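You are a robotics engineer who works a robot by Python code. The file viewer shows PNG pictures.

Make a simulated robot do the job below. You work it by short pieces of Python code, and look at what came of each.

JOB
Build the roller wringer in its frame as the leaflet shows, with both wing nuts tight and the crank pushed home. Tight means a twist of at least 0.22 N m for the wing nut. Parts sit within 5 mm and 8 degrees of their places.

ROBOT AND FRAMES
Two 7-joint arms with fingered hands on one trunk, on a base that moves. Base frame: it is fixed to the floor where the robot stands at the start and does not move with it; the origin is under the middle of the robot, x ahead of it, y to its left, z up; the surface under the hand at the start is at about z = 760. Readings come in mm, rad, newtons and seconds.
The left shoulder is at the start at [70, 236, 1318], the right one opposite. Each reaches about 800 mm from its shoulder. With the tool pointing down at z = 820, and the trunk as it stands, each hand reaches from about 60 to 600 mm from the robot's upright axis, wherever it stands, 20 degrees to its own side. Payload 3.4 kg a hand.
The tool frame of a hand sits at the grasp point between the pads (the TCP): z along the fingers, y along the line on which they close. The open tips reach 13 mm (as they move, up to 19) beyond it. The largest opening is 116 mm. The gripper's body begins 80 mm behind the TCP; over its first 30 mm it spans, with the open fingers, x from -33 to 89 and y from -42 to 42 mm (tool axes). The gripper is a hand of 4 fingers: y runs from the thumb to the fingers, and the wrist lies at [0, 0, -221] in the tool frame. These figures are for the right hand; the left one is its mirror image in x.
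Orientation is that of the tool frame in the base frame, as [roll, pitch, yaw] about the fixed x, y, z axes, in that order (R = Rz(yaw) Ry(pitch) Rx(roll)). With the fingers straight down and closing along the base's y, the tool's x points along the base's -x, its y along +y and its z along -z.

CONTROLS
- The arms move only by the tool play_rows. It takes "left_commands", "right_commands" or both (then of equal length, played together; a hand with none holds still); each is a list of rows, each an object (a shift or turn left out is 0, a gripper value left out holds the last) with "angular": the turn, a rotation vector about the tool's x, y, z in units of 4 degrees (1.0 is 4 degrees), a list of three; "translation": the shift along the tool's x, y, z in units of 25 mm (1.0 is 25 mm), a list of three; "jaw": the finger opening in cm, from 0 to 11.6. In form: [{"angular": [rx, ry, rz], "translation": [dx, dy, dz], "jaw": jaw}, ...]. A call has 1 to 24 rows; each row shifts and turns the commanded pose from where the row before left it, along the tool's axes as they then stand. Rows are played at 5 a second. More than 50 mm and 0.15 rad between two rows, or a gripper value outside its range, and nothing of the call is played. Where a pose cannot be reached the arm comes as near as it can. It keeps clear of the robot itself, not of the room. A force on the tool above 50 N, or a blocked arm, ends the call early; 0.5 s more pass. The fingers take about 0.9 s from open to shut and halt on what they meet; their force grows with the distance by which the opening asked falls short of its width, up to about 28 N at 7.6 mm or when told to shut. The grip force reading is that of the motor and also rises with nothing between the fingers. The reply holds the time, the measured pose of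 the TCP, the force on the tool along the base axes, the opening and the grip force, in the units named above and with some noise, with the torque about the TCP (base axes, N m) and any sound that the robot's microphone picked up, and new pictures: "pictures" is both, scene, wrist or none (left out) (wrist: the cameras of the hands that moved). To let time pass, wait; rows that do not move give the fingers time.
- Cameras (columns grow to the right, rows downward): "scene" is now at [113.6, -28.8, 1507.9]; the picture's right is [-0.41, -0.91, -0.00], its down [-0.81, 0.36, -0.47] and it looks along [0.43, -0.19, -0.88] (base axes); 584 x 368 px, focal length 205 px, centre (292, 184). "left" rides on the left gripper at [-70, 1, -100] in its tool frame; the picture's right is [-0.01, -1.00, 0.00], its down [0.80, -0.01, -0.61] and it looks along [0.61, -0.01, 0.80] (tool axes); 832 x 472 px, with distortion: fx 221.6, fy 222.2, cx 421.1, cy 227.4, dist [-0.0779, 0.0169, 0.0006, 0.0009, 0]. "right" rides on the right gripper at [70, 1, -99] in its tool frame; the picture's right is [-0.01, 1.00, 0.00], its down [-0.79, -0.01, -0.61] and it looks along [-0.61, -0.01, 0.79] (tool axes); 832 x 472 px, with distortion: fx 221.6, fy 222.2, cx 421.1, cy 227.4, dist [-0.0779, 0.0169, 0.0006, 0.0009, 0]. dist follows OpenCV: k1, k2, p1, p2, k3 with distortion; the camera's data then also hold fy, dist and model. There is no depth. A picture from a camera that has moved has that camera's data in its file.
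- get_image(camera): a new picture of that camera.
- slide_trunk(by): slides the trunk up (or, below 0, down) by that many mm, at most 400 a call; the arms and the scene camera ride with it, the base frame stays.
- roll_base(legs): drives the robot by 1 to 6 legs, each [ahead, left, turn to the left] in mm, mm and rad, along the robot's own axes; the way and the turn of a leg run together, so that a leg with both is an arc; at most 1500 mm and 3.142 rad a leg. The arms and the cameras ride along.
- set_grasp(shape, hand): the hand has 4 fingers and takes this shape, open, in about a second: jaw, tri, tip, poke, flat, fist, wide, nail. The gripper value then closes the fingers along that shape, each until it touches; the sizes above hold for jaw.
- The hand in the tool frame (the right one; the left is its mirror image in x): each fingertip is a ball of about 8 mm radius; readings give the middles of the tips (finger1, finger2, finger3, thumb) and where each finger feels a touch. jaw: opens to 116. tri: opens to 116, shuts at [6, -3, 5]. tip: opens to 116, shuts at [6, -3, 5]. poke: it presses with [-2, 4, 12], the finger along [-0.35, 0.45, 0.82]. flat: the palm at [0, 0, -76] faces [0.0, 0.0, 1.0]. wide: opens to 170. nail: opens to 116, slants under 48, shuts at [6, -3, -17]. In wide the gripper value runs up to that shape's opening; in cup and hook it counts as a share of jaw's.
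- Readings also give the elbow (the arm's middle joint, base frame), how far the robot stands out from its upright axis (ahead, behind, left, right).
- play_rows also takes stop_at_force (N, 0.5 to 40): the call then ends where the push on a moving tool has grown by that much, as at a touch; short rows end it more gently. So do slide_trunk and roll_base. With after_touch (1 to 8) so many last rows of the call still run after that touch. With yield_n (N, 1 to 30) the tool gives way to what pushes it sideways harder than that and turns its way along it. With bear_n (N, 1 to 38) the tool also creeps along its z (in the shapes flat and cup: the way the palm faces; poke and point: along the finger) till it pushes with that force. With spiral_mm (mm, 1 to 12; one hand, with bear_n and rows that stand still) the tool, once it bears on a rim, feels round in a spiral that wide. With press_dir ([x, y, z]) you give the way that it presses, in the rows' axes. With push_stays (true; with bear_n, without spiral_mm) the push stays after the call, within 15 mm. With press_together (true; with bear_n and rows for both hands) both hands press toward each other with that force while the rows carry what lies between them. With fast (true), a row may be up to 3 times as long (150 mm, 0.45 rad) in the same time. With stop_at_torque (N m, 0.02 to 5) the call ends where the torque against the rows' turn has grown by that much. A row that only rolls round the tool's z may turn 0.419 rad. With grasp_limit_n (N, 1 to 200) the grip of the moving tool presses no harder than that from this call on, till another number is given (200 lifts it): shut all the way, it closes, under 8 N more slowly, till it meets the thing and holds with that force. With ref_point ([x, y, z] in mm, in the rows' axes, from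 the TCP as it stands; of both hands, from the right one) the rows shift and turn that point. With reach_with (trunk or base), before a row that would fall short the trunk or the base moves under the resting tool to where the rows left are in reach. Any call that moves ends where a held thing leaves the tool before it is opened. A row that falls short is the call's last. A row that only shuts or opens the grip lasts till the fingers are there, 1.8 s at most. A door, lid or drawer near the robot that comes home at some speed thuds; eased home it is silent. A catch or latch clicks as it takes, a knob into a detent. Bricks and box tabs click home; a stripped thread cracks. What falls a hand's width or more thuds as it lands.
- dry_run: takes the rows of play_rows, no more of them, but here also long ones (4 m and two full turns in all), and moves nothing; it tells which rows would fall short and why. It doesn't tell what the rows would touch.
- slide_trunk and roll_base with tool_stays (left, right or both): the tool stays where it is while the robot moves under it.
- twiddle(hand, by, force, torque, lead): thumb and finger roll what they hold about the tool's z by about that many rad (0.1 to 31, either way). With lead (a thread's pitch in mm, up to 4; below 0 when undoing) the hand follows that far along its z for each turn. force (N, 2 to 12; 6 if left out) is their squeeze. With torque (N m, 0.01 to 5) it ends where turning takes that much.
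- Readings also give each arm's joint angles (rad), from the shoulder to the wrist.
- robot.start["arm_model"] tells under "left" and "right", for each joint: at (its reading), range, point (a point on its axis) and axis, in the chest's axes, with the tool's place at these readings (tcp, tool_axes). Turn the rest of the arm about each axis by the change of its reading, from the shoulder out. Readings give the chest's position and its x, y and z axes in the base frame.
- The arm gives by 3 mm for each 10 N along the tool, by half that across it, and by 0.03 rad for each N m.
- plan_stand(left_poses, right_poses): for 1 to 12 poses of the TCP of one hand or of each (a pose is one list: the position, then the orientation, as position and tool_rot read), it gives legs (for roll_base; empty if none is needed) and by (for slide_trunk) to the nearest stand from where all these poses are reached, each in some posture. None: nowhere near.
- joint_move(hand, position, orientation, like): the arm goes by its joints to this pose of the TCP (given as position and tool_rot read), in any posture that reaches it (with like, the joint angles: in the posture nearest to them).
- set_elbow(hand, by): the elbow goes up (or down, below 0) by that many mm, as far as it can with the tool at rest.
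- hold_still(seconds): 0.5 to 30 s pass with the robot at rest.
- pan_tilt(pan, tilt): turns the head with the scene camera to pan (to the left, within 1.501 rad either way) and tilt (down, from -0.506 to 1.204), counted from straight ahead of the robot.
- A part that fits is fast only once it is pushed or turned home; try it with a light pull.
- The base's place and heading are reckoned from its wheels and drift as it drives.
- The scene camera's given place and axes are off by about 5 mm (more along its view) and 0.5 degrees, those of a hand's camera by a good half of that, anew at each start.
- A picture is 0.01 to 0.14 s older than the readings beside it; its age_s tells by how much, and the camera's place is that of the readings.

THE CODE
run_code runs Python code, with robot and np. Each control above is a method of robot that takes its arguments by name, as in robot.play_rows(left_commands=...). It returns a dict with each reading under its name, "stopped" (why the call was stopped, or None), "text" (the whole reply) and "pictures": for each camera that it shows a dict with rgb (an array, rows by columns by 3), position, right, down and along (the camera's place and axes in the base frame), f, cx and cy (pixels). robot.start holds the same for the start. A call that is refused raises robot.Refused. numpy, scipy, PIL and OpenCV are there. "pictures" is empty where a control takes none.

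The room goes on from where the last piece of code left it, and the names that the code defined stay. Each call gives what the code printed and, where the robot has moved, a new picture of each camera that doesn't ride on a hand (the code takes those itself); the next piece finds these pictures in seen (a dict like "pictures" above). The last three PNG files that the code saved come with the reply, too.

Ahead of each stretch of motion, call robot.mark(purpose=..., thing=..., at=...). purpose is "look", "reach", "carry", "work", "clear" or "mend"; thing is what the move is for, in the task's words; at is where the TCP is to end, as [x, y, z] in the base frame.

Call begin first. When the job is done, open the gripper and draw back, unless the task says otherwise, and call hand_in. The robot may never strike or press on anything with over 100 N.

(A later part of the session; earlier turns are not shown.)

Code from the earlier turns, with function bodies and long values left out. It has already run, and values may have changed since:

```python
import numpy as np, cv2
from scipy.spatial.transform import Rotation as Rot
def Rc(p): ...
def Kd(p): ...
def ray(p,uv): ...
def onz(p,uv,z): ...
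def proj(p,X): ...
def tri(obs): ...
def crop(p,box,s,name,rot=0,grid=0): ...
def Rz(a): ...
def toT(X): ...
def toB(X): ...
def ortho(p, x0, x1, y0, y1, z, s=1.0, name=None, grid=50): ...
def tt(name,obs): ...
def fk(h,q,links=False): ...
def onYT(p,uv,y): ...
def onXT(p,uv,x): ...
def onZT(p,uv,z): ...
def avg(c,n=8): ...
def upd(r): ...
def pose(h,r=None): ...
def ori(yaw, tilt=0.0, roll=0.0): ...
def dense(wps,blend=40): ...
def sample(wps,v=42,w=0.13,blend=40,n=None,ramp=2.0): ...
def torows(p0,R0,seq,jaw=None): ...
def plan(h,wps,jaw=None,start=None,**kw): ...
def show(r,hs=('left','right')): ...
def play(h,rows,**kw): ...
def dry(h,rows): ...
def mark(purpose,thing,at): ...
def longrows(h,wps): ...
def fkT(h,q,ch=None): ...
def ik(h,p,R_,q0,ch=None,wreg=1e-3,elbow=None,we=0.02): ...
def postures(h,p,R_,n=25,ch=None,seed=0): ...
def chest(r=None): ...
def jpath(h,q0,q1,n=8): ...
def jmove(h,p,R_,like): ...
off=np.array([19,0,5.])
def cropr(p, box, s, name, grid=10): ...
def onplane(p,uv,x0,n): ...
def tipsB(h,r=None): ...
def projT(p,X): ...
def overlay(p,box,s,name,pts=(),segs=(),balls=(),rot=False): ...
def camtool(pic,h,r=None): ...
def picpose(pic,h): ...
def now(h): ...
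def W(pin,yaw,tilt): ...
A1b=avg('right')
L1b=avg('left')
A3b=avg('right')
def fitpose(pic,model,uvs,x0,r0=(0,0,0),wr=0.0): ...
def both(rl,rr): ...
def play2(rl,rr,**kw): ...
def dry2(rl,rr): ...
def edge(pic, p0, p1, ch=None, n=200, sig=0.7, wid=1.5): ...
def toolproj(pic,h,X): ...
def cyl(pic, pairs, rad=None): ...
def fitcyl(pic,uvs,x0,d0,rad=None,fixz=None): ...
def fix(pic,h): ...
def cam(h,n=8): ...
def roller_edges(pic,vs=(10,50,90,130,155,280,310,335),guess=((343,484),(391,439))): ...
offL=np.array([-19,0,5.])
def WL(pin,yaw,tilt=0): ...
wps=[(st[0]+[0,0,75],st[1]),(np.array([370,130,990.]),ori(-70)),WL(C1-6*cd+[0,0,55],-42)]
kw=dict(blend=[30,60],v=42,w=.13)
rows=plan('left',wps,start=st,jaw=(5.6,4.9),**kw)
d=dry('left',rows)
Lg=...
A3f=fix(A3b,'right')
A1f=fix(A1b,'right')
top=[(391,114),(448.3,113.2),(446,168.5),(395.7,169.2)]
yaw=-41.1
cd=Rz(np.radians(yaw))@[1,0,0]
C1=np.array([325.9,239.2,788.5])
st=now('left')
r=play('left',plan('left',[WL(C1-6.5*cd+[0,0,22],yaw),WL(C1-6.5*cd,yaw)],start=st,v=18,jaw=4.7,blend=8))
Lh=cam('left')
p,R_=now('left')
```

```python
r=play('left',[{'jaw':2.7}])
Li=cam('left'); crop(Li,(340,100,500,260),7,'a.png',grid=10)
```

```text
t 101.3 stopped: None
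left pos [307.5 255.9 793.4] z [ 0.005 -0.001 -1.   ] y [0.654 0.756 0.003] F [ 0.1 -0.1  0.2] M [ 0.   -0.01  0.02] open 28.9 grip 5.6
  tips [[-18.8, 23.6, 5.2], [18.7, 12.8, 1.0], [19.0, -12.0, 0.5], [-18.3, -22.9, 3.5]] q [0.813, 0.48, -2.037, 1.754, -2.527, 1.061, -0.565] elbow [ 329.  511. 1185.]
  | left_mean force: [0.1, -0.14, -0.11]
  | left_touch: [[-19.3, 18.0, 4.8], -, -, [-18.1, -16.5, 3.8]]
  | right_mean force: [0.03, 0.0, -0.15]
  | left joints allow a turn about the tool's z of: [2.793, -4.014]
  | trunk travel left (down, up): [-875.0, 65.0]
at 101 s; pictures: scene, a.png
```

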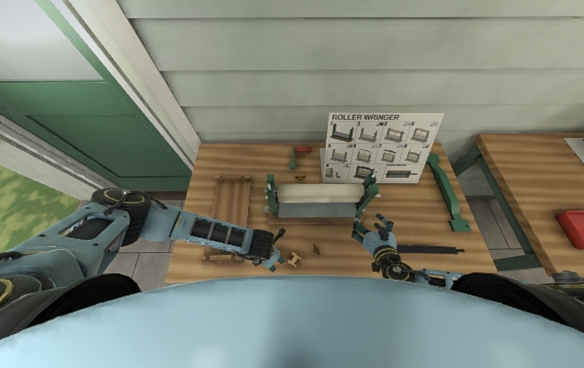

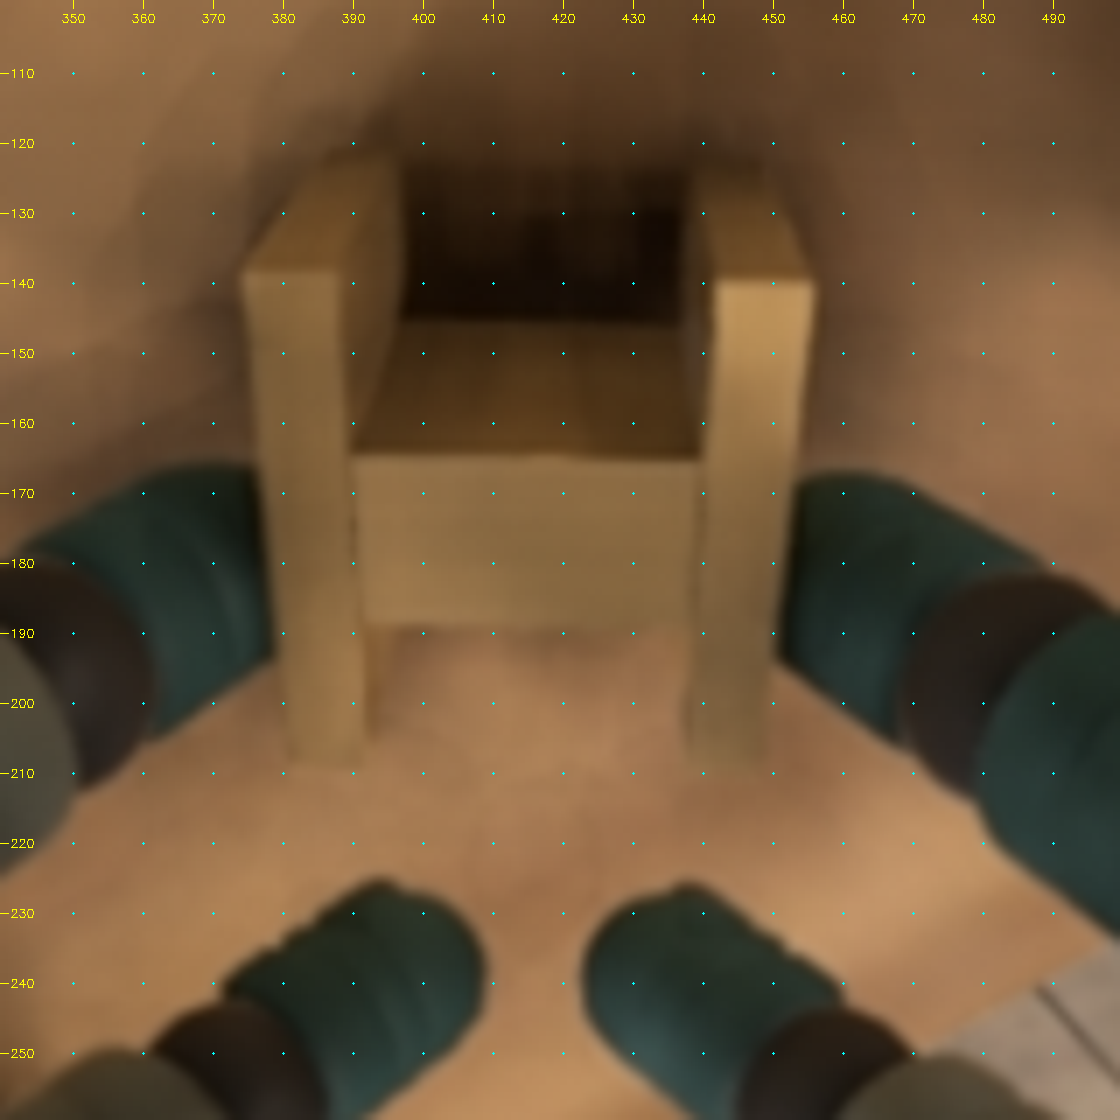

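```python
sl_=now('left'); sr=now('right')
pinL=sl_[0]+sl_[1]@offL
wl=[WL(pinL+[0,0,90],-41),WL([430,243,1066],-8),WL([495.5,241.5,1064],0.5),WL([495.5,241.5,1027],0.5)]
kwl=dict(blend=[45,50,12],v=38,w=.12)
rl=plan('left',wl,start=sl_,**kwl)
for p,R_ in sample([sl_]+wl,**kwl): print((p+R_@offL).round(),end=' ')
yaw2=40; cd2=Rz(np.radians(yaw2))@[-1,0,0]
C2=np.array([299.5,166,788.5])
wr=[W([350,20,890],15,25),W(C2-6.5*cd2+[0,0,55],yaw2,0)]
rr=plan('right',wr,start=sr,blend=80,v=36,w=.11)
print(len(rl),len(rr))
rr=[{}]*3+rr
d=dry2(rl,rr)
print(postures('right',*W(C2-6.5*cd2,yaw2,0),16) and None)
print(postures('right',*W([510,-88,1027],0,0),16) and None)
```

```text
[321. 243. 798.] [321. 243. 825.] [323. 242. 862.] [333. 242. 895.] [350. 242. 927.] [369. 242. 959.] [387. 243. 991.] [ 406.  243. 1023.] [ 424.  243. 1048.] [ 455.  242. 1065.] [ 491.  242. 1062.] [ 496.  242. 1036.] [ 496.  242. 1027.] 13 13
16 rows: every row is in reach
left fingertips at the last pose, as now bent (base frame): [[562.0, 42.0, 1027.0], [523.0, 48.0, 1031.0], [513.0, 25.0, 1031.0], [542.0, 0.0, 1028.0]]
right fingertips at the last pose, as now bent (base frame): [[338.0, 64.0, 842.0], [375.0, 75.0, 843.0], [393.0, 12.0, 843.0], [357.0, 1.0, 842.0]]
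   [ 0.14  0.17 -1.21  1.49  0.2  -1.39 -1.1 ] elbow [ 200.  -86. 1098.] margin 0.57
   [ 0.33  0.22 -1.43  1.49 -2.77  1.34  2.21] elbow [ 242.  -97. 1111.] margin 0.09
   [ 1.15 -0.12 -2.45  1.49 -2.09  0.79  2.89] elbow [ 387.  -14. 1238.] margin 0.11
None
   [ 0.5   0.75 -0.56  1.84  0.91 -1.82 -0.96] elbow [ 272. -241. 1196.] margin 0.19
   [ 0.57  0.83 -0.68  1.84 -2.15  1.75  2.23] elbow [ 276. -254. 1214.] margin 0.25
   [-1.11  2.36  0.61  1.84 -1.37  0.9   2.4 ] elbow [ 345. -246. 1438.] margin 0.04
   [-1.05  2.44  0.5   1.84 -1.28  0.82  2.37] elbow [ 351. -231. 1455.] margin 0.1
   [-0.97  2.57  0.36  1.84 -1.12  0.7   2.3 ] elbow [ 359. -205. 1478.] margin 0.0
None
at 101 s; pictures: scene
```

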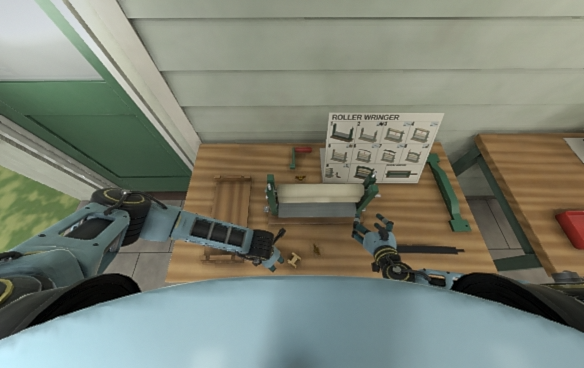

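```python
mark('carry','light bearing block',WL([495.5,241.5,962],0.5)[0])
r=play2(rl,rr)
Lj=cam('left'); crop(Lj,(340,60,500,260),6,'a.png',grid=10)
Rj=cam('right'); crop(Rj,(340,60,500,260),6,'b.png',grid=10)
print(now('left'),now('right'))
```

```text
t 105.1 stopped: None
left pos [ 479.7  244.2 1030.8] z [-0.001 -0.002 -1.   ] y [-0.007  1.    -0.002] F [ 0.  -0.8  0.2] M [-0.    0.03  0.03] open 28.3 grip 3.9
  tips [[-18.8, 23.6, 5.2], [19.3, 13.0, 2.1], [19.7, -13.4, 2.6], [-18.3, -22.9, 3.5]] q [1.204, 0.572, -1.541, 1.901, -1.916, 1.513, -0.232] elbow [ 377.  530. 1281.]
right pos [318.3 182.2 844.4] z [-0.001 -0.005 -1.   ] y [-0.641  0.767 -0.003] F [-0.6 -0.2  0.1] M [ 0.02 -0.   -0.03] open 49.6 grip 0.0
  tips [[19.3, 33.0, 4.9], [-18.8, 33.4, 3.5], [-18.8, -31.8, 4.8], [19.9, -33.2, 5.3]] q [0.394, 0.269, -1.454, 1.7, 0.422, -1.489, -0.855] elbow [ 255. -111. 1117.]
  | left_touch: [[-19.9, 18.2, 4.7], -, -, [-17.8, -17.5, 4.9]]
  | left joints allow a turn about the tool's z of: [2.793, -3.491]
  | right joints allow a turn about the tool's z of: [3.142, -2.793]
  | trunk travel left (down, up): [-875.0, 65.0]
(array([ 478.40310042,  244.43794883, 1031.59416409]), array([[-0.99997802, -0.00599871, -0.00282461],
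       [-0.00600615,  0.99997849,  0.00263418],
       [ 0.00280875,  0.00265109, -0.99999254]])) (array([319.21731774, 182.39725197, 846.88750411]), array([[-7.69025047e-01, -6.39216525e-01, -1.64690811e-03],
       [-6.39213144e-01,  7.69026565e-01, -2.16764531e-03],
       [ 2.65211079e-03, -6.14248227e-04, -9.99996294e-01]]))
at 105 s; pictures: scene, a.png, b.png
```

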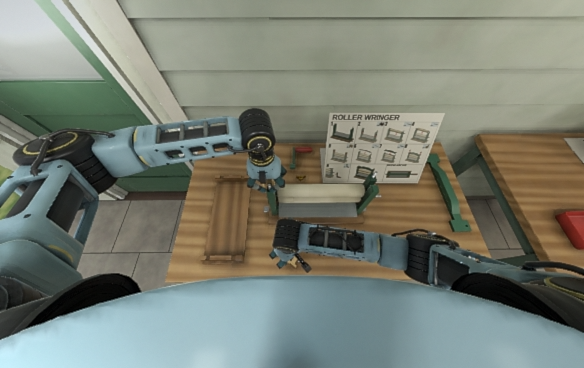

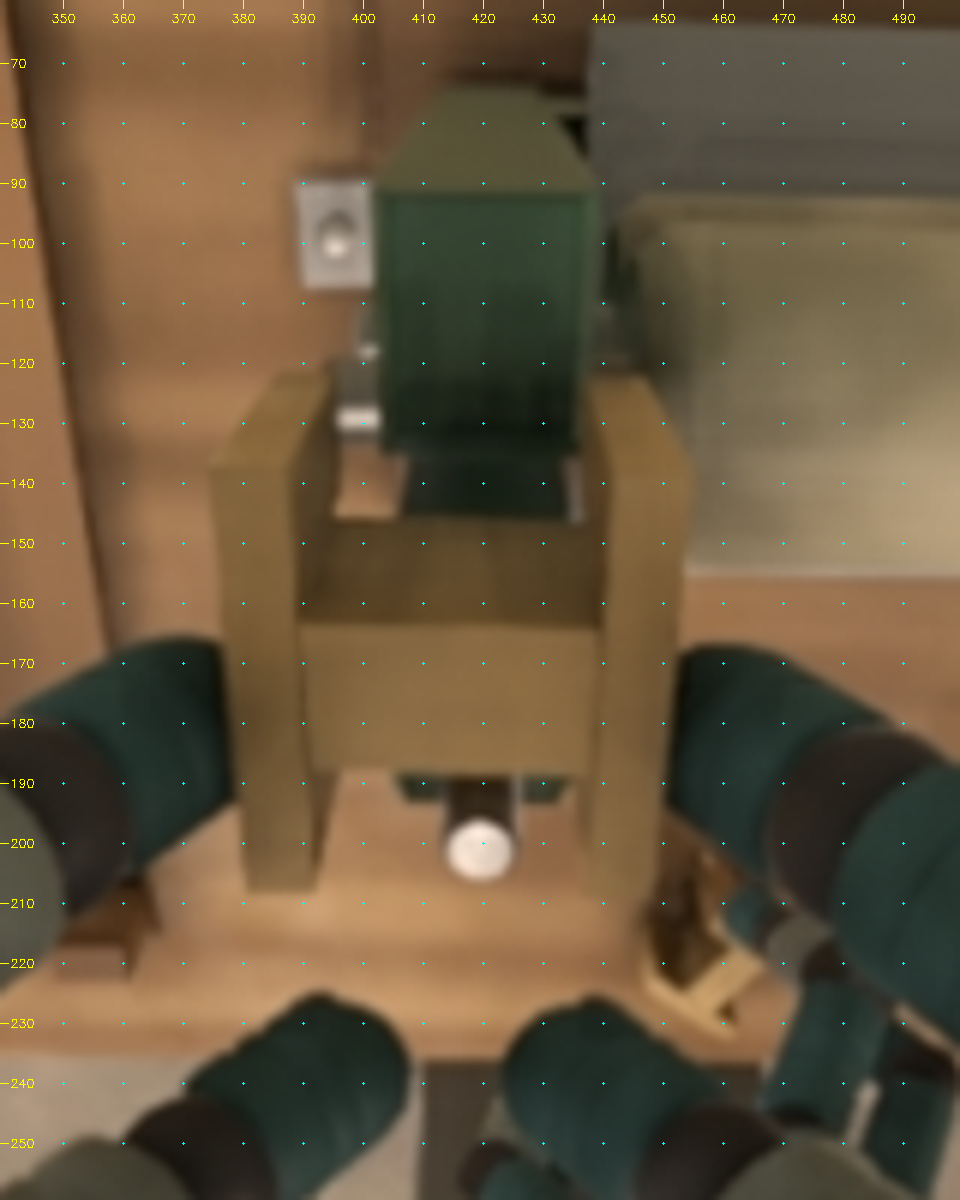

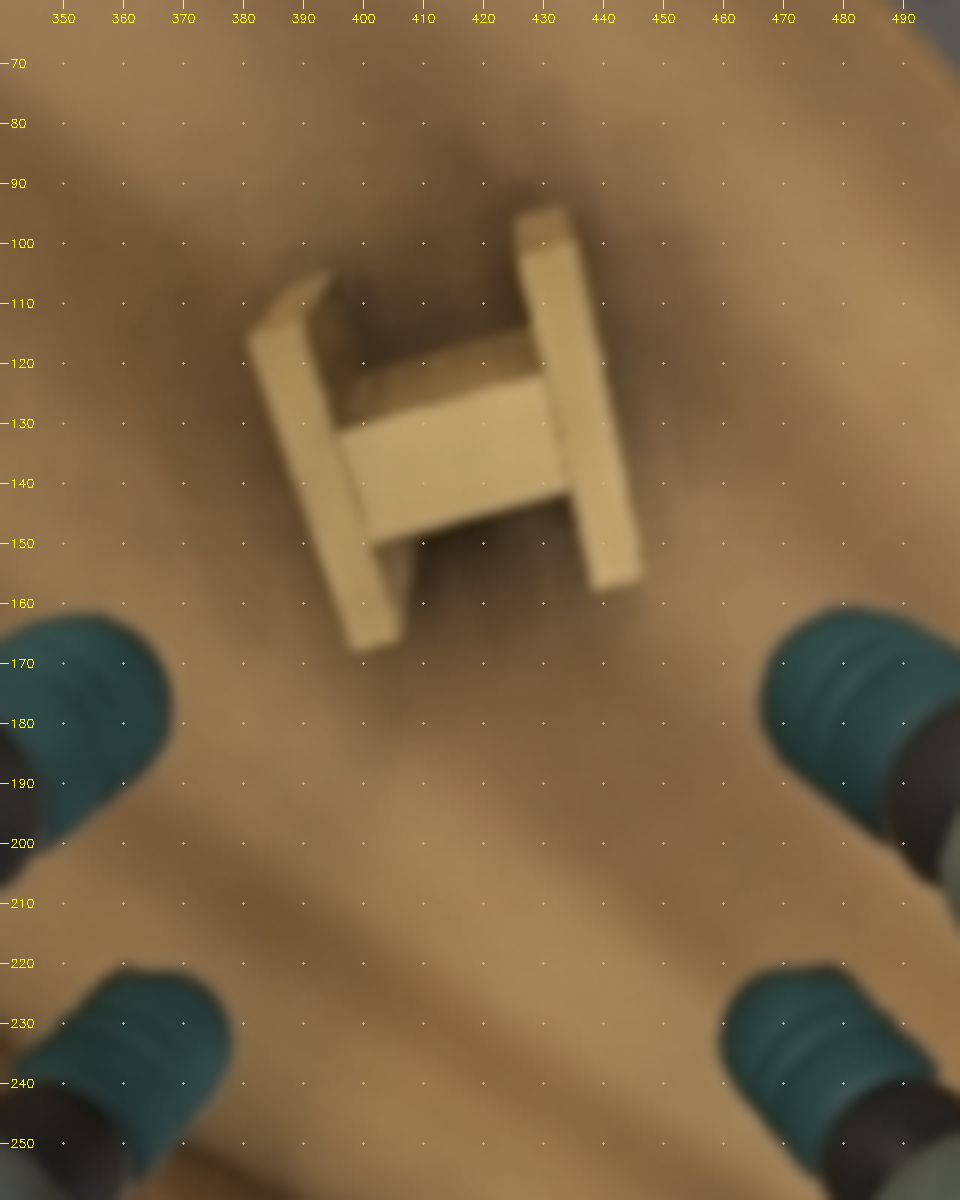

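```python
ML=[(17.3,17,0),(17.3,-17,0),(-17.3,17,0),(-17.3,-17,0),(17.3,17,-36),(17.3,-17,-36),(6.2,0,0),(-6.2,0,0),(6.2,0,-29.5)]
f0=fitpose(Li,ML,[(374,138.3),(455.7,140),(380.5,208.5),(448.5,209.5),(385.5,121.7),(448,122.7),(414.7,164.7),(415,189),(417,145.5)],[326,239,796],(0,0,-0.72)); print('on table',f0)
f1=fitpose(Lj,ML,[(374.5,137),(455,138.7),(380.3,208.3),(447.7,209),(385.5,121.5),(447,122.5),(414.5,163.5),(414.5,188),(416,146)],[502,242,1033]); print('hover',f1)
for z in (988,990,992):
    a,b=onZT(Lj,(420.5,91.3),z),onZT(Lj,(419.5,193.3),z); print(z,a.round(1),b.round(1),((a+b)/2).round(1),(a-b)[0].round(1))
print('stud',onZT(Lj,(419.3,201),1019))
c=np.array([onZT(Rj,uv,796) for uv in [(380.5,116),(435.5,99),(446.7,155.5),(398.3,168.3)]]); print(c.mean(0),np.linalg.norm(c[0]-c[1]),np.linalg.norm(c[1]-c[2]),np.degrees(np.arctan2(*(c[1]+c[2]-c[0]-c[3])[1::-1])))
print(onZT(Rj,(434,93.7),760),c[1])
```

```text
on table (array([326.93541332, 238.36380813, 797.70482665]), array([ -0.10038855,   1.07553863, -41.35503624]), np.float64(0.7312005372602925))
hover (array([ 504.76901912,  245.329445  , 1035.27741872]), array([ 0.05233596,  2.00713347, -0.38228705]), np.float64(0.6801505772736789))
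988 [535.1 243.1 988. ] [470.  242.9 988. ] [502.6 243.  988. ] 65.1
990 [535.3 243.1 990. ] [471.1 242.9 990. ] [503.2 243.  990. ] 64.2
992 [535.5 243.1 992. ] [472.2 242.9 992. ] [503.9 243.  992. ] 63.3
stud [ 481.95866585  242.95264719 1019.        ]
[299.14454621 162.91045063 796.        ] 35.027374720811835 35.65591897052051 144.78430933598497
[274.30617846 159.57496769 760.        ] [274.36046302 158.58567788 796.        ]
at 105 s; pictures: none, as the robot has not moved
```

```python
st=now('left'); pin=st[0]+st[1]@offL
Rn=Rz(np.radians(0.6))@st[1]
def WP(pin,R_,o): return (np.array(pin,float)-R_@o,R_)
r=play('left',plan('left',[WP(pin+[0.1,-2.3,-3],Rn,offL),WP(pin+[0.1,-2.3,-63],Rn,offL)],start=st,v=8,blend=2),stop_at_force=3)
Lk=cam('left'); crop(Lk,(340,60,500,260),6,'a.png',grid=10); p,R_=now('left'); print(p+R_@offL-pin)
```

```text
t 108.7 stopped: stopped in row 10 (left hand): the force on the tool changed by as much as was asked; the commanded pose now lies on the row's line, as far along as the tool got
left pos [477.7 240.3 971.3] z [-0.004 -0.001 -1.   ] y [-0.015  1.    -0.001] F [-0.1  0.6 -0.2] M [ 0.   -0.01  0.  ] open 28.4 grip 3.8
  tips [[-18.8, 23.6, 5.2], [19.2, 16.8, 2.8], [18.9, -16.0, 2.8], [-17.5, -23.1, 5.3]] q [1.115, 0.529, -1.611, 1.791, -2.018, 1.401, -0.251] elbow [ 375.  522. 1255.]
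  | left_touch: [[-18.8, 18.9, 4.9], -, -, [-17.8, -16.8, 4.9]]
  | left joints allow a turn about the tool's z of: [2.793, -3.84]
  | trunk travel left (down, up): [-875.0, 65.0]
  | stopped in row 10 (left hand): the force on the tool changed by as much as was asked; the commanded pose now lies on the row's line, as far along as the tool got
[ -0.68789389  -4.31921567 -61.73221466]
at 109 s; pictures: scene, a.png
```

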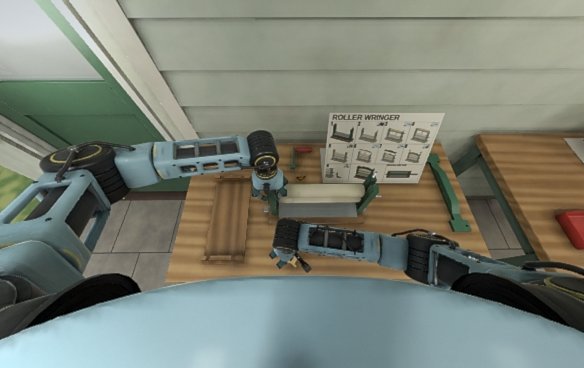

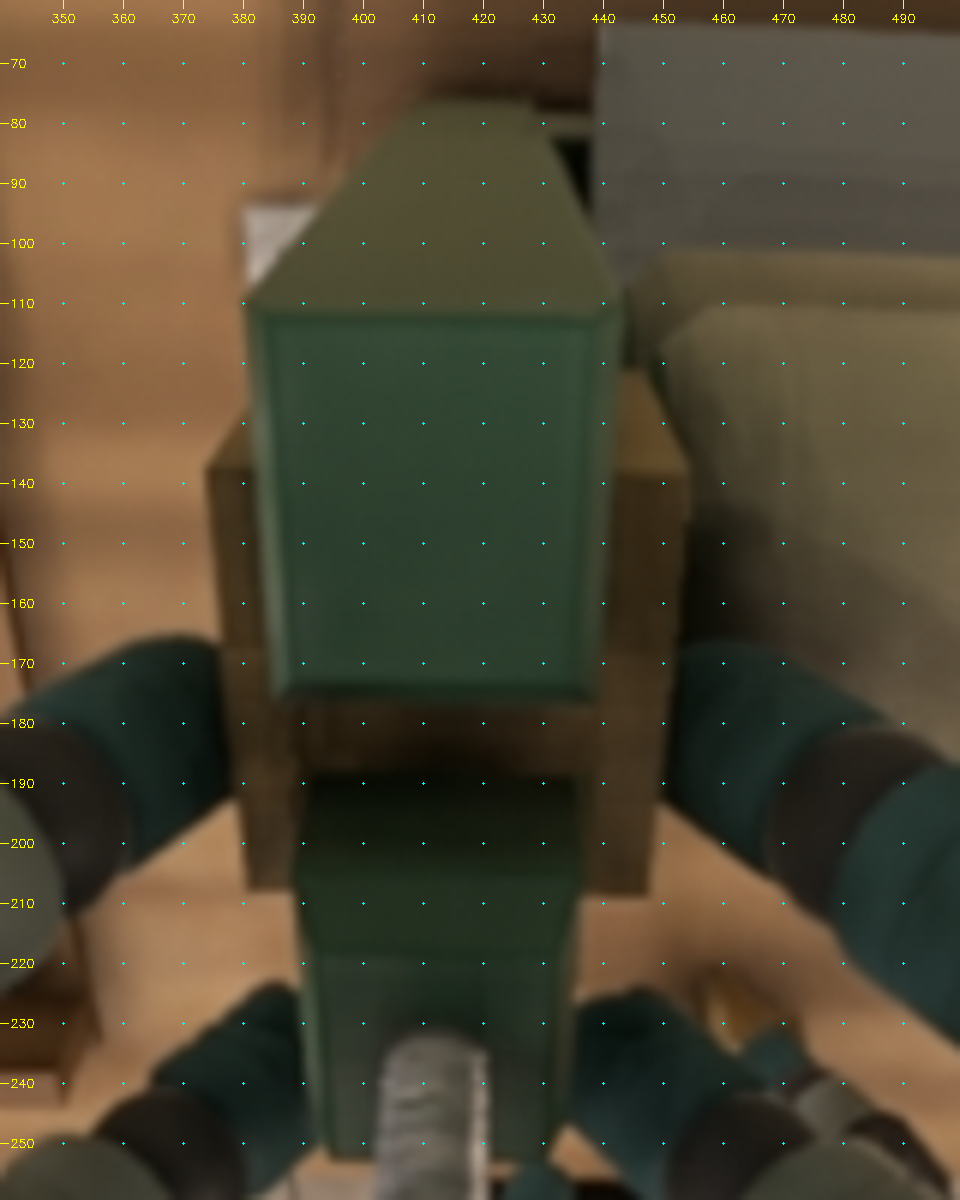

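```python
mark('clear','light bearing block',[480,350,1100])
r=play('left',[{'jaw':4.8}])
Lk2=cam('left'); crop(Lk2,(340,60,500,260),5,'a.png',grid=10)
sl_=now('left'); sr=now('right')
rl=plan('left',[(sl_[0]+[0,0,100],sl_[1]),(np.array([480,350,1100.]),ori(0))],start=sl_,blend=25,v=36)
yaw2=54.8; cd2=Rz(np.radians(yaw2))@[-1,0,0]; C2=np.array([299.1,162.9,788.5])
rr=plan('right',[W(C2-6.5*cd2+[0,0,22],yaw2,0),W(C2-6.5*cd2,yaw2,0)],start=sr,v=14,w=.07,jaw=4.7,blend=8)
mark('reach','second light bearing block',W(C2-6.5*cd2,yaw2,0)[0])
r=play2(rl,rr)
Rk=cam('right'); overlay(Rk,(330,90,510,270),6,'b.png',balls=[(now('right')[0]+now('right')[1]@np.array(t),8) for t in r['right_fingertips']])
Ll=cam('left'); crop(Ll,(430,60,570,200),8,'c.png',grid=10)
```

```text
t 110.0 stopped: None
left pos [477.7 240.2 971.4] z [-0.004 -0.001 -1.   ] y [-0.015  1.    -0.001] F [ 0.3  0.3 -1.1] M [-0.04  0.01  0.  ] open 48.3 grip 0.1
  tips [[-19.1, 32.1, 5.1], [18.7, 30.8, 4.3], [19.3, -31.2, 4.0], [-17.9, -32.5, 3.9]] q [1.115, 0.529, -1.611, 1.789, -2.018, 1.401, -0.251] elbow [ 375.  522. 1255.]
  | left_mean force: [0.1, 0.11, 0.13]
  | right_mean force: [0.33, 0.11, 0.11]
  | left joints allow a turn about the tool's z of: [2.793, -3.84]
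  | trunk travel left (down, up): [-875.0, 65.0]
t 112.8 stopped: None
left pos [ 479.9  350.5 1099.1] z [ 0.002 -0.003 -1.   ] y [-0.004  1.    -0.003] F [ 0.2 -0.6  0.3] M [0.02 0.01 0.  ] open 48.7 grip 0.1
  tips [[-19.1, 32.1, 5.1], [19.3, 32.7, 4.9], [19.3, -31.2, 4.0], [-17.9, -32.5, 3.9]] q [1.281, 0.956, -1.405, 2.112, -1.752, 1.588, -0.428] elbow [ 323.  613. 1320.]
right pos [312.6 185.2 792. ] z [ 0.004  0.001 -1.   ] y [-0.816  0.578 -0.003] F [0.2 0.3 0.8] M [ 0.03  0.03 -0.01] open 47.2 grip 0.1
  tips [[19.1, 31.0, 4.1], [-19.2, 31.4, 4.6], [-18.9, -31.1, 4.4], [18.7, -30.7, 4.6]] q [0.408, 0.222, -1.553, 1.497, 0.422, -1.307, -1.089] elbow [ 260.  -97. 1117.]
  | left joints allow a turn about the tool's z of: [2.443, -3.491]
  | right joints allow a turn about the tool's z of: [3.316, -2.443]
  | trunk travel left (down, up): [-875.0, 65.0]
at 113 s; pictures: scene, a.png, b.png, c.png
```

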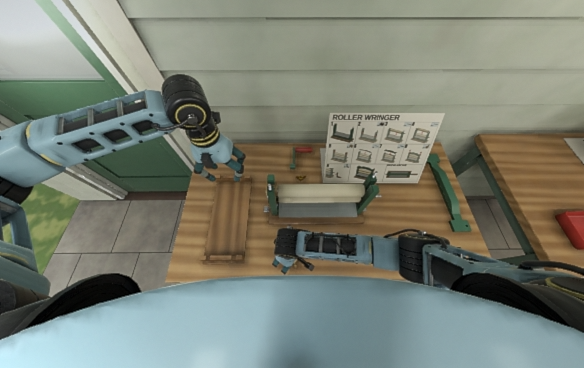

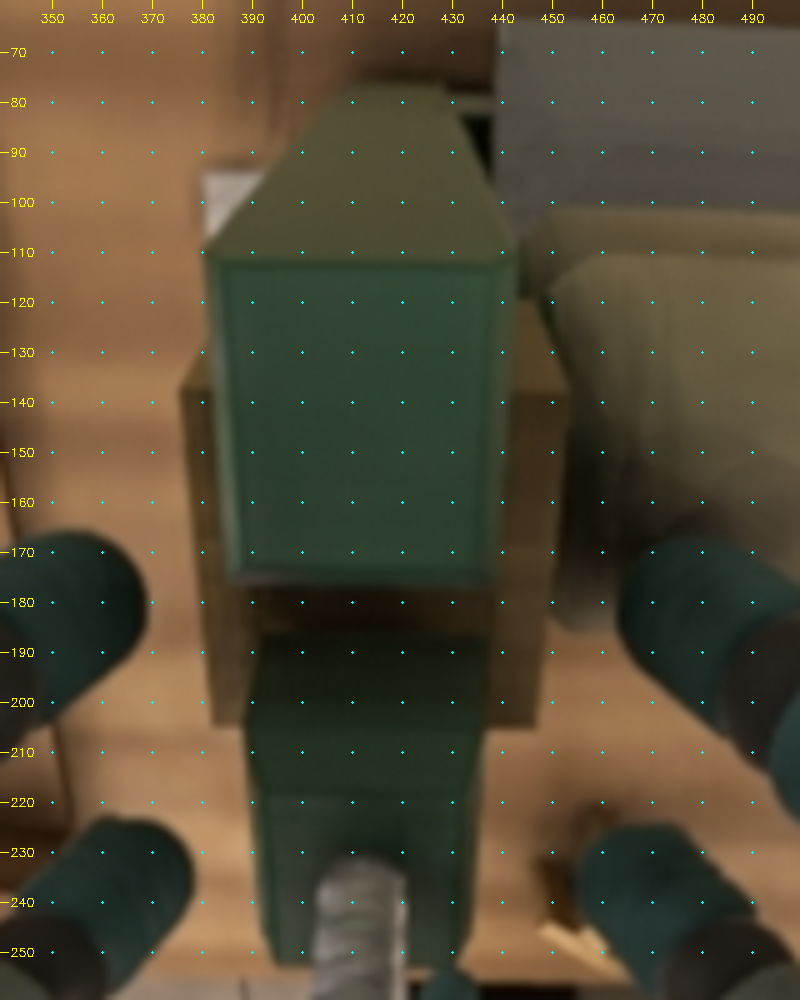

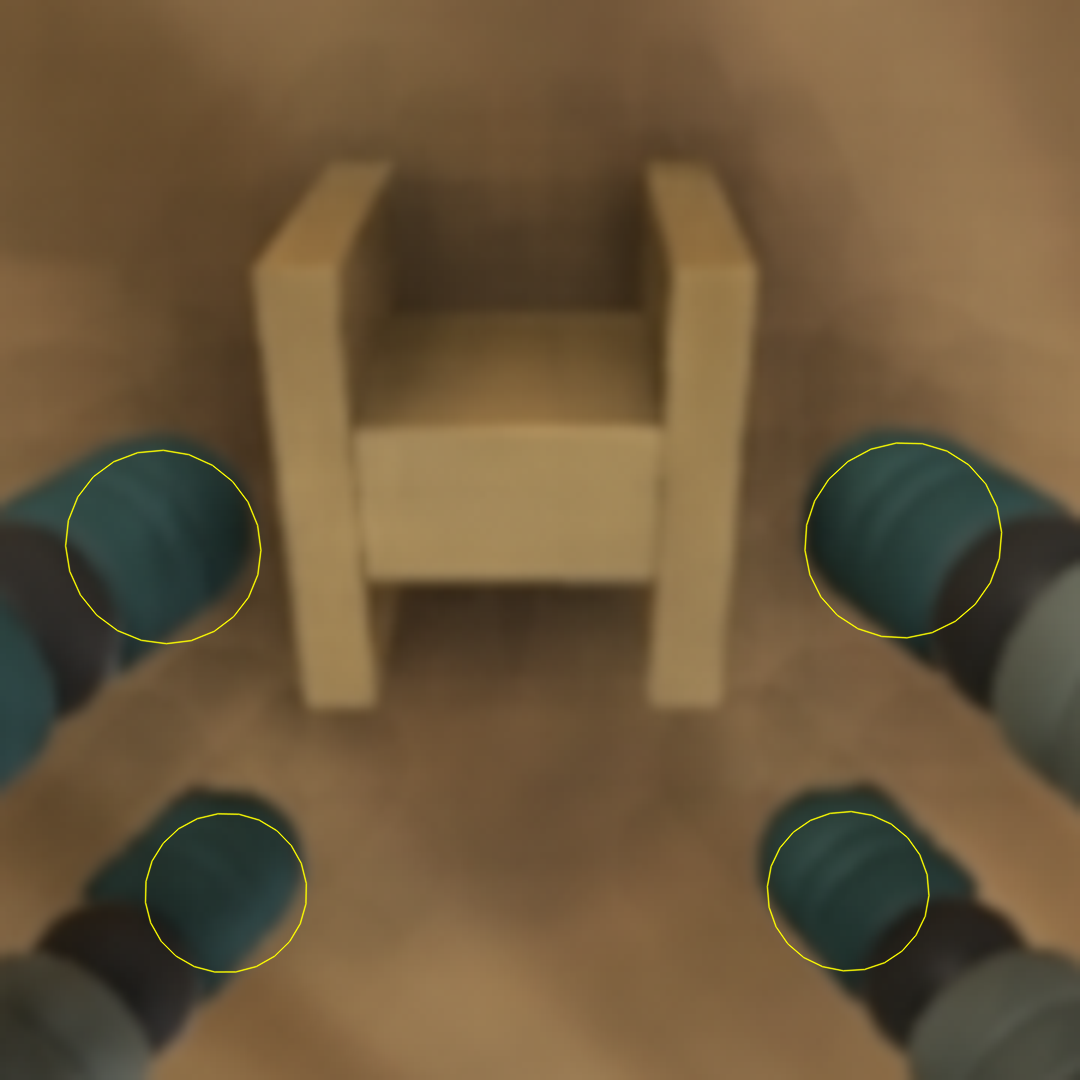

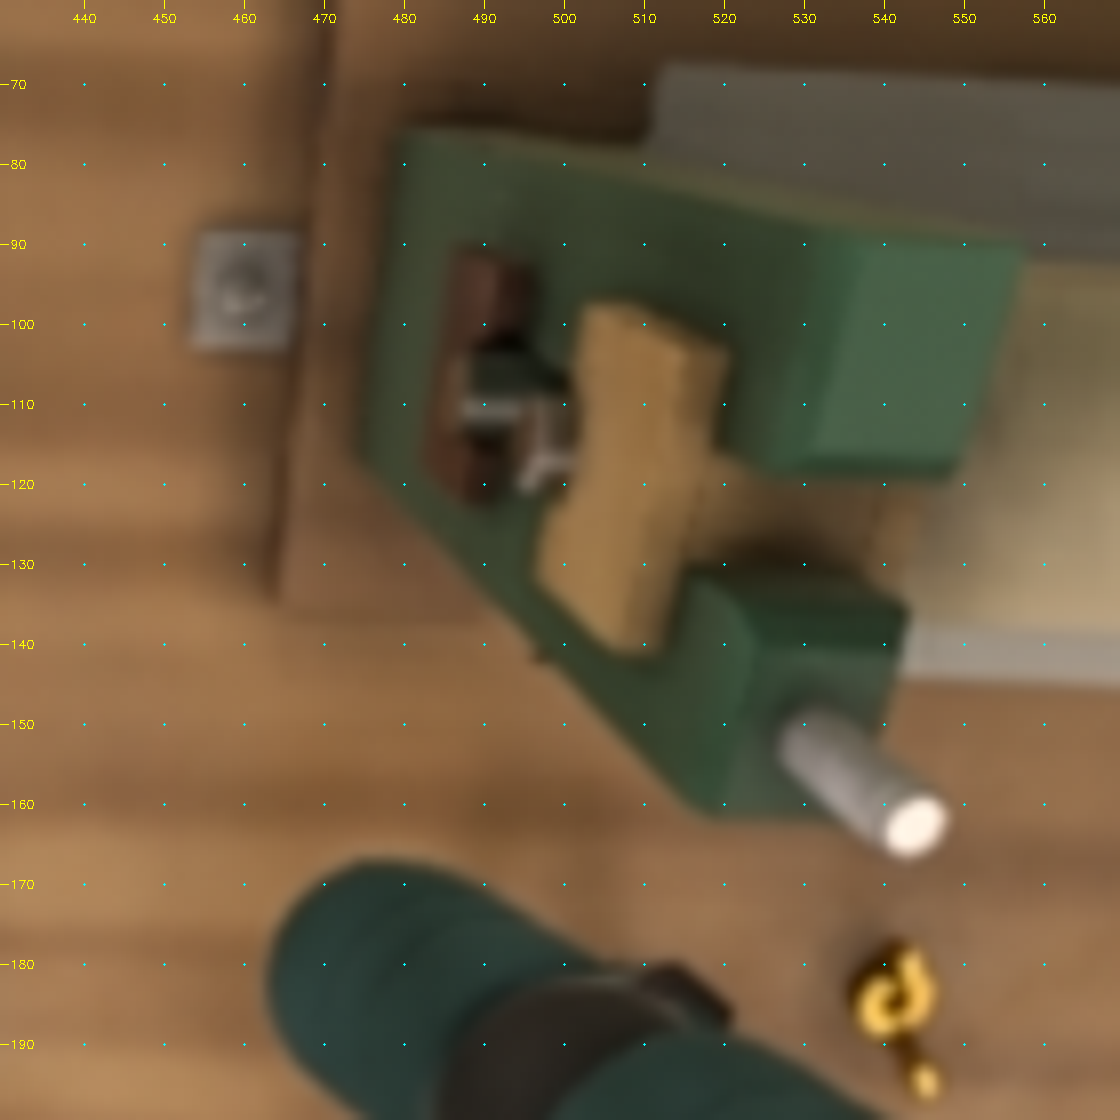

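```python
r=play('right',[{'translation':[0,-1.5/25,0],'jaw':4.2},{'jaw':2.7}])
Rl_=cam('right'); crop(Rl_,(340,100,500,260),6,'a.png',grid=10)
sr=now('right'); pinR=sr[0]+sr[1]@off
wr=[W(pinR+[0,0,90],52,0),W([470,-20,1062],10,0),W([511.5,-87.5,1060],0.5,0),W([511.5,-87.5,1027],0.5,0)]
kwr=dict(blend=[45,40,10],v=38,w=.12)
rr=plan('right',wr,start=sr,**kwr); d=dry('right',rr)
for p,R_ in sample([sr]+wr,**kwr): print((p+R_@off).round(),(p+R_@[-19,0,5]).round())
dry('right',torows(*sr,wr+[W([511.5,-87.5,963],0.5,0)]))
```

```text
t 114.3 stopped: None
right pos [313.4 182.6 792.4] z [ 0.004  0.001 -1.   ] y [-0.816  0.578 -0.003] F [0.2 0.3 0.1] M [-0.01 -0.01  0.02] open 28.3 grip 7.1
  tips [[18.6, 24.0, 4.6], [-19.2, 8.9, 0.0], [-18.5, -9.0, -0.2], [18.9, -22.6, 3.8]] q [0.41, 0.227, -1.552, 1.503, 0.424, -1.307, -1.091] elbow [ 260. -101. 1118.]
  | right_touch: [[18.9, 17.8, 4.2], -, -, [18.5, -16.8, 3.9]]
  | right joints allow a turn about the tool's z of: [3.316, -2.443]
  | trunk travel left (down, up): [-875.0, 65.0]
16 rows: every row is in reach
right fingertips at the last pose, as now bent (base frame): [[446.0, -265.0, 1026.0], [476.0, -293.0, 1030.0], [468.0, -310.0, 1030.0], [428.0, -308.0, 1026.0]]
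[302. 167. 798.] [324. 198. 798.]
[302. 167. 826.] [324. 197. 826.]
[305. 163. 863.] [328. 193. 863.]
[316. 151. 891.] [340. 180. 891.]
[333. 130. 914.] [361. 157. 914.]
[353. 109. 935.] [382. 133. 935.]
[372.  87. 956.] [403. 108. 956.]
[391.  65. 977.] [425.  84. 977.]
[411.  44. 999.] [446.  59. 999.]
[ 431.   22. 1020.] [ 467.   35. 1020.]
[4.510e+02 1.000e+00 1.041e+03] [ 487.   10. 1041.]
[ 469.  -21. 1056.] [ 506.  -15. 1056.]
[ 489.  -51. 1061.] [ 527.  -47. 1061.]
[ 508.  -81. 1060.] [ 546.  -80. 1060.]
[ 512.  -88. 1036.] [ 549.  -87. 1036.]
[ 512.  -88. 1027.] [ 549.  -87. 1027.]
5 rows: every row is in reach
right fingertips at the last pose, as now bent (base frame): [[446.0, -265.0, 962.0], [475.0, -293.0, 966.0], [468.0, -310.0, 966.0], [428.0, -308.0, 962.0]]
at 114 s; pictures: scene, a.png
```

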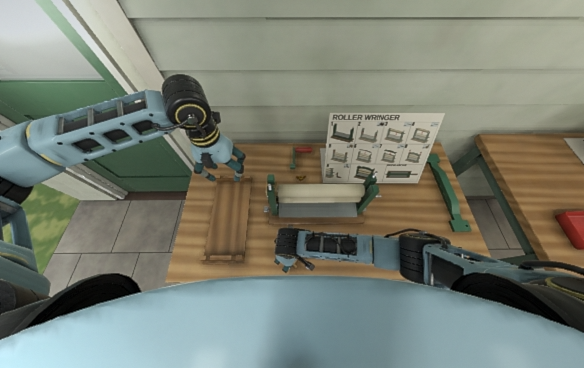

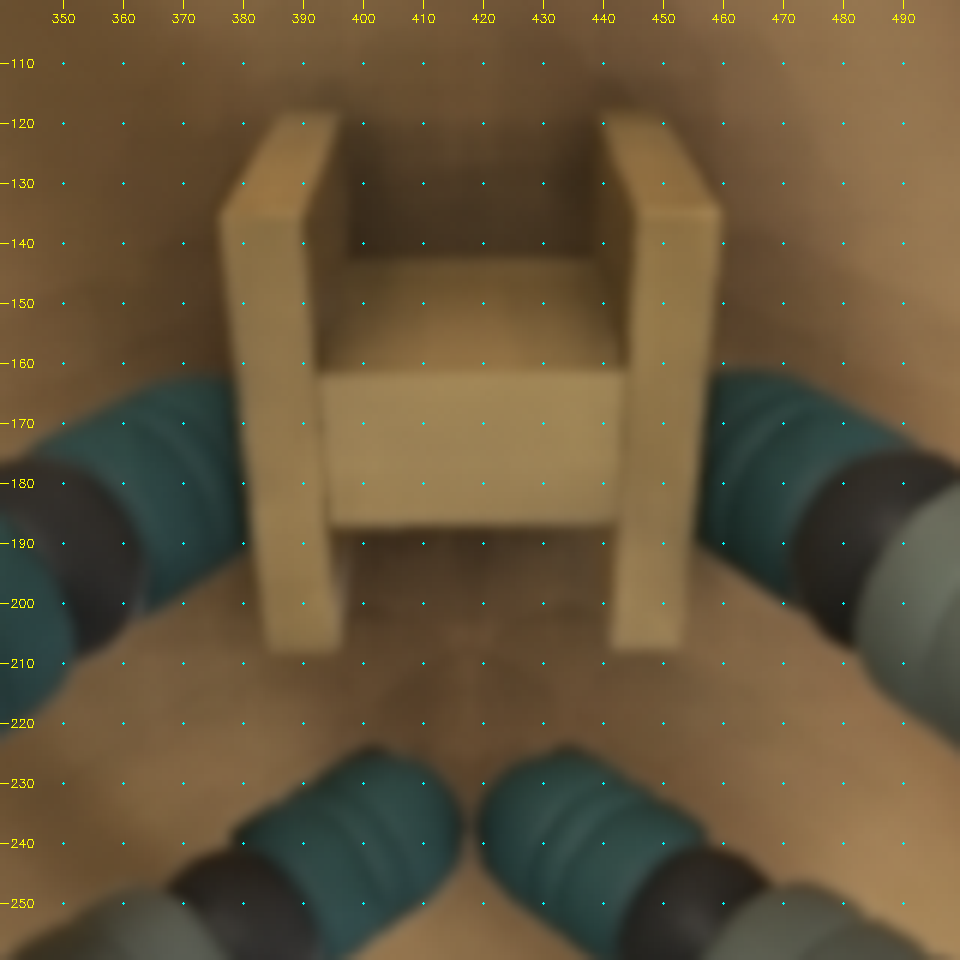

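```python
mark('carry','second light bearing block',W([511.5,-87.5,963],0.5,0)[0])
r=play('right',rr)
Rm1=cam('right'); crop(Rm1,(340,60,500,260),6,'a.png',grid=10); print(now('right'))
```

```text
t 118.2 stopped: None
right pos [ 535.   -83.4 1030.4] z [-0.003 -0.003 -1.   ] y [-0.019  1.    -0.003] F [-0.7  0.4 -0.5] M [-0.02 -0.03  0.03] open 28.9 grip 5.0
  tips [[18.7, 24.6, 4.9], [-18.9, 16.2, 3.3], [-18.7, -16.2, 2.6], [18.9, -22.6, 3.8]] q [0.663, 0.866, -0.803, 1.826, 1.045, -1.7, -0.881] elbow [ 285. -262. 1229.]
  | right_touch: [[18.8, 17.3, 5.0], -, -, [19.2, -17.0, 4.7]]
  | right joints allow a turn about the tool's z of: [4.189, -2.094]
  | trunk travel left (down, up): [-875.0, 65.0]
(array([ 532.39081426,  -82.74558017, 1029.8995816 ]), array([[-0.99990274, -0.01372713, -0.00246583],
       [-0.01371956,  0.9999012 , -0.0030615 ],
       [ 0.00250761, -0.00302737, -0.99999227]]))
at 118 s; pictures: scene, a.png
```

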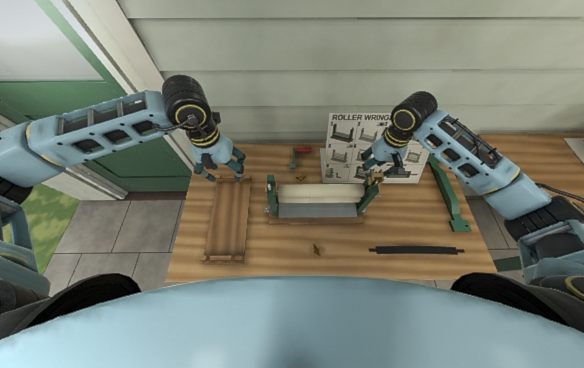

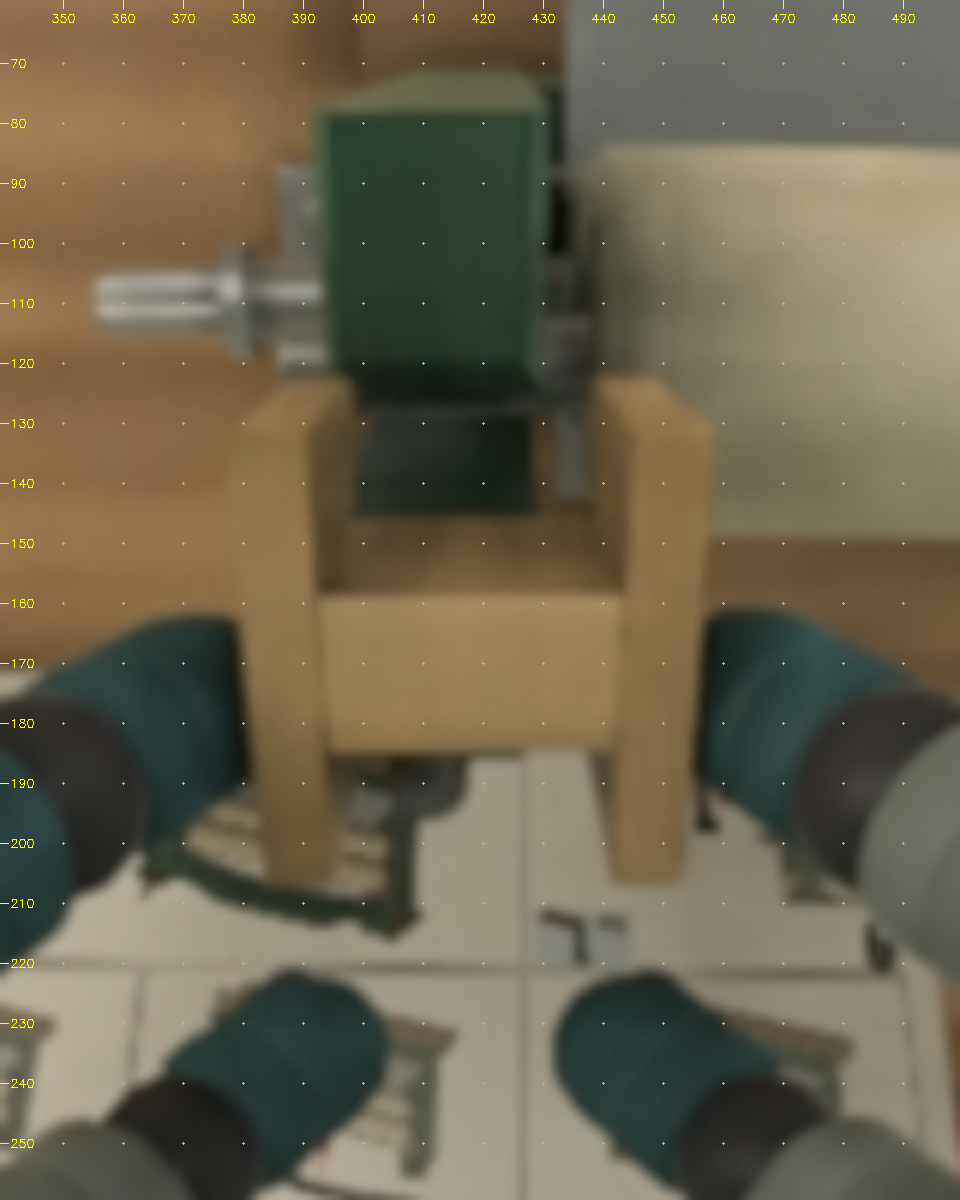

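```python
MR=[(-17.3,-17,0),(-17.3,17,0),(17.3,-17,0),(17.3,17,0),(-17.3,-17,-36),(-17.3,17,-36),(-6.2,0,0),(6.2,0,0),(-6.2,0,-29.5)]
f0=fitpose(Rl_,MR,[(376,135.3),(459.5,134.7),(383.8,208.2),(453.2,207.6),(387,118.3),(449.5,118.3),(418.3,161.6),(418.4,187),(418.3,142.4)],[299,163,796],(0,0,0.95)); print('on table',f0)
f1=fitpose(Rm1,MR,[(377.3,131),(458.5,131),(384,206.7),(453,206.7),(387,122.7),(448.7,122.7),(418,158.3),(418.4,184.7),(418,145.4)],[506,-84,1033]); print('hover',f1)
for z in (987,988.5,990):
    print(z,onZT(Rm1,(411.5,77.7),z).round(1),onZT(Rm1,(412,121.5),z).round(1), (onZT(Rm1,(429.7,78),z)-onZT(Rm1,(393.5,78),z)).round(1))
print('stud',onZT(Rm1,(411.5,189.5),1018), 'shaft',onZT(Rm1,(366,109),886.5))
crop(Rm1,(345,85,400,130),20,'a.png',grid=5)
```

```text
on table (array([297.46063984, 161.4383645 , 798.01663726]), array([-0.12667254, -1.227477  , 54.3409395 ]), np.float64(0.31218718063655615))
hover (array([ 505.8035587 ,  -82.66806262, 1033.35205495]), array([-0.99740588, -6.41736577,  0.31279061]), np.float64(0.4583464713661556))
987 [471.3 -87.  987. ] [493.8 -87.  987. ] [-0.1 19.6  0. ]
988.5 [471.2 -87.  988.5] [493.5 -87.  988.5] [-0.1 19.4  0. ]
990 [471.1 -86.9 990. ] [493.2 -86.9 990. ] [-0.1 19.1  0. ]
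stud [ 522.75121024  -86.59045064 1018.        ] shaft [ 502.03493661 -136.70539147  886.5       ]
at 118 s; pictures: a.png
```

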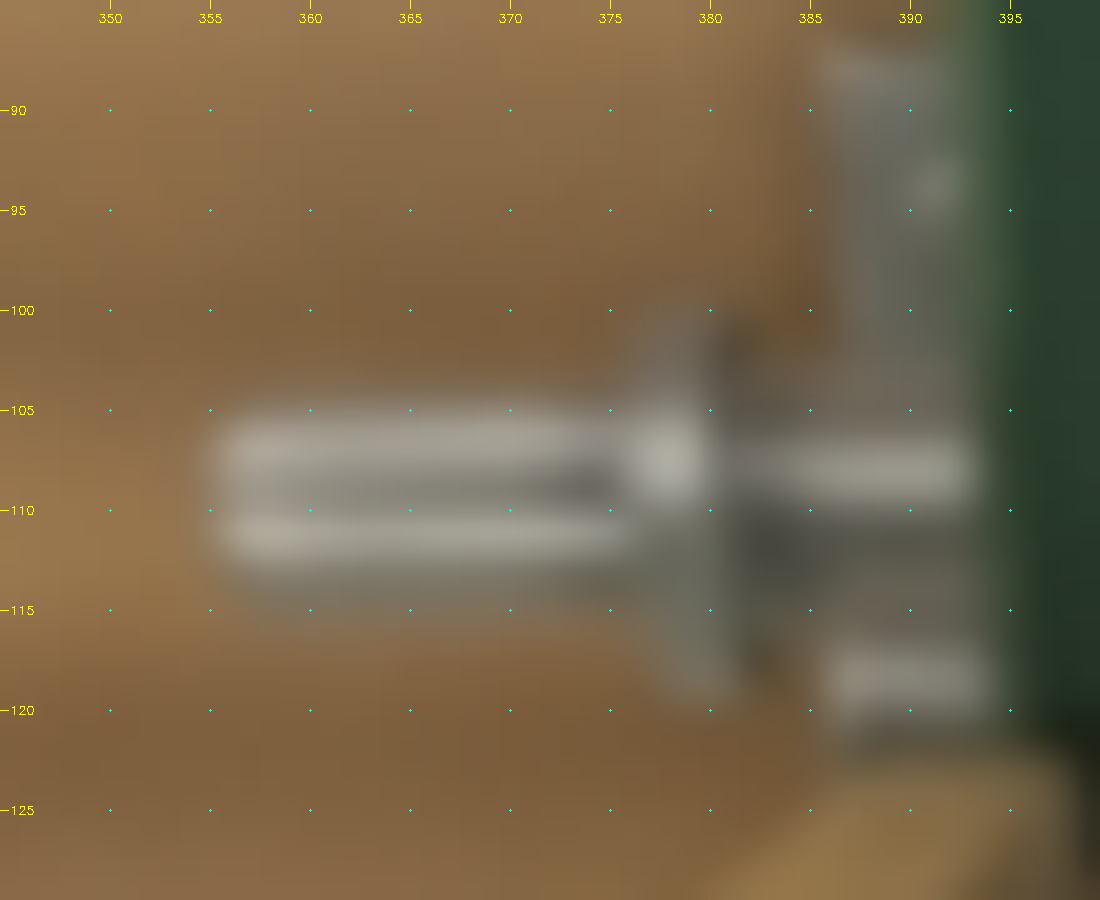

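```python
st=now('right'); pin=st[0]+st[1]@off
Rn=Rot.from_euler('y',np.radians(5.3)).as_matrix()@st[1]
r=play('right',plan('right',[WP(pin+[-4.4,-4.3,-3],Rn,off)],start=st,n=3))
Rm2=cam('right'); crop(Rm2,(340,60,500,260),6,'a.png',grid=10); p,R_=now('right'); print(p+R_@off-pin)
```

```text
t 119.4 stopped: None
right pos [ 531.6  -89.2 1025.7] z [-0.094 -0.005 -0.996] y [-0.02   1.    -0.004] F [-0.6 -0.1 -0.5] M [ 0.05 -0.03  0.01] open 27.4 grip 5.6
  tips [[18.7, 24.6, 4.9], [-19.1, 13.4, 2.4], [-19.1, -14.0, 2.6], [19.3, -23.0, 4.9]] q [0.691, 0.831, -0.813, 1.74, 1.089, -1.758, -0.922] elbow [ 294. -253. 1227.]
  | right_touch: [[18.7, 17.7, 5.1], -, -, [19.1, -16.6, 4.9]]
  | right joints allow a turn about the tool's z of: [4.014, -2.094]
  | trunk travel left (down, up): [-875.0, 65.0]
[-4.46511369 -4.72586511 -1.78281013]
at 119 s; pictures: scene, a.png
```

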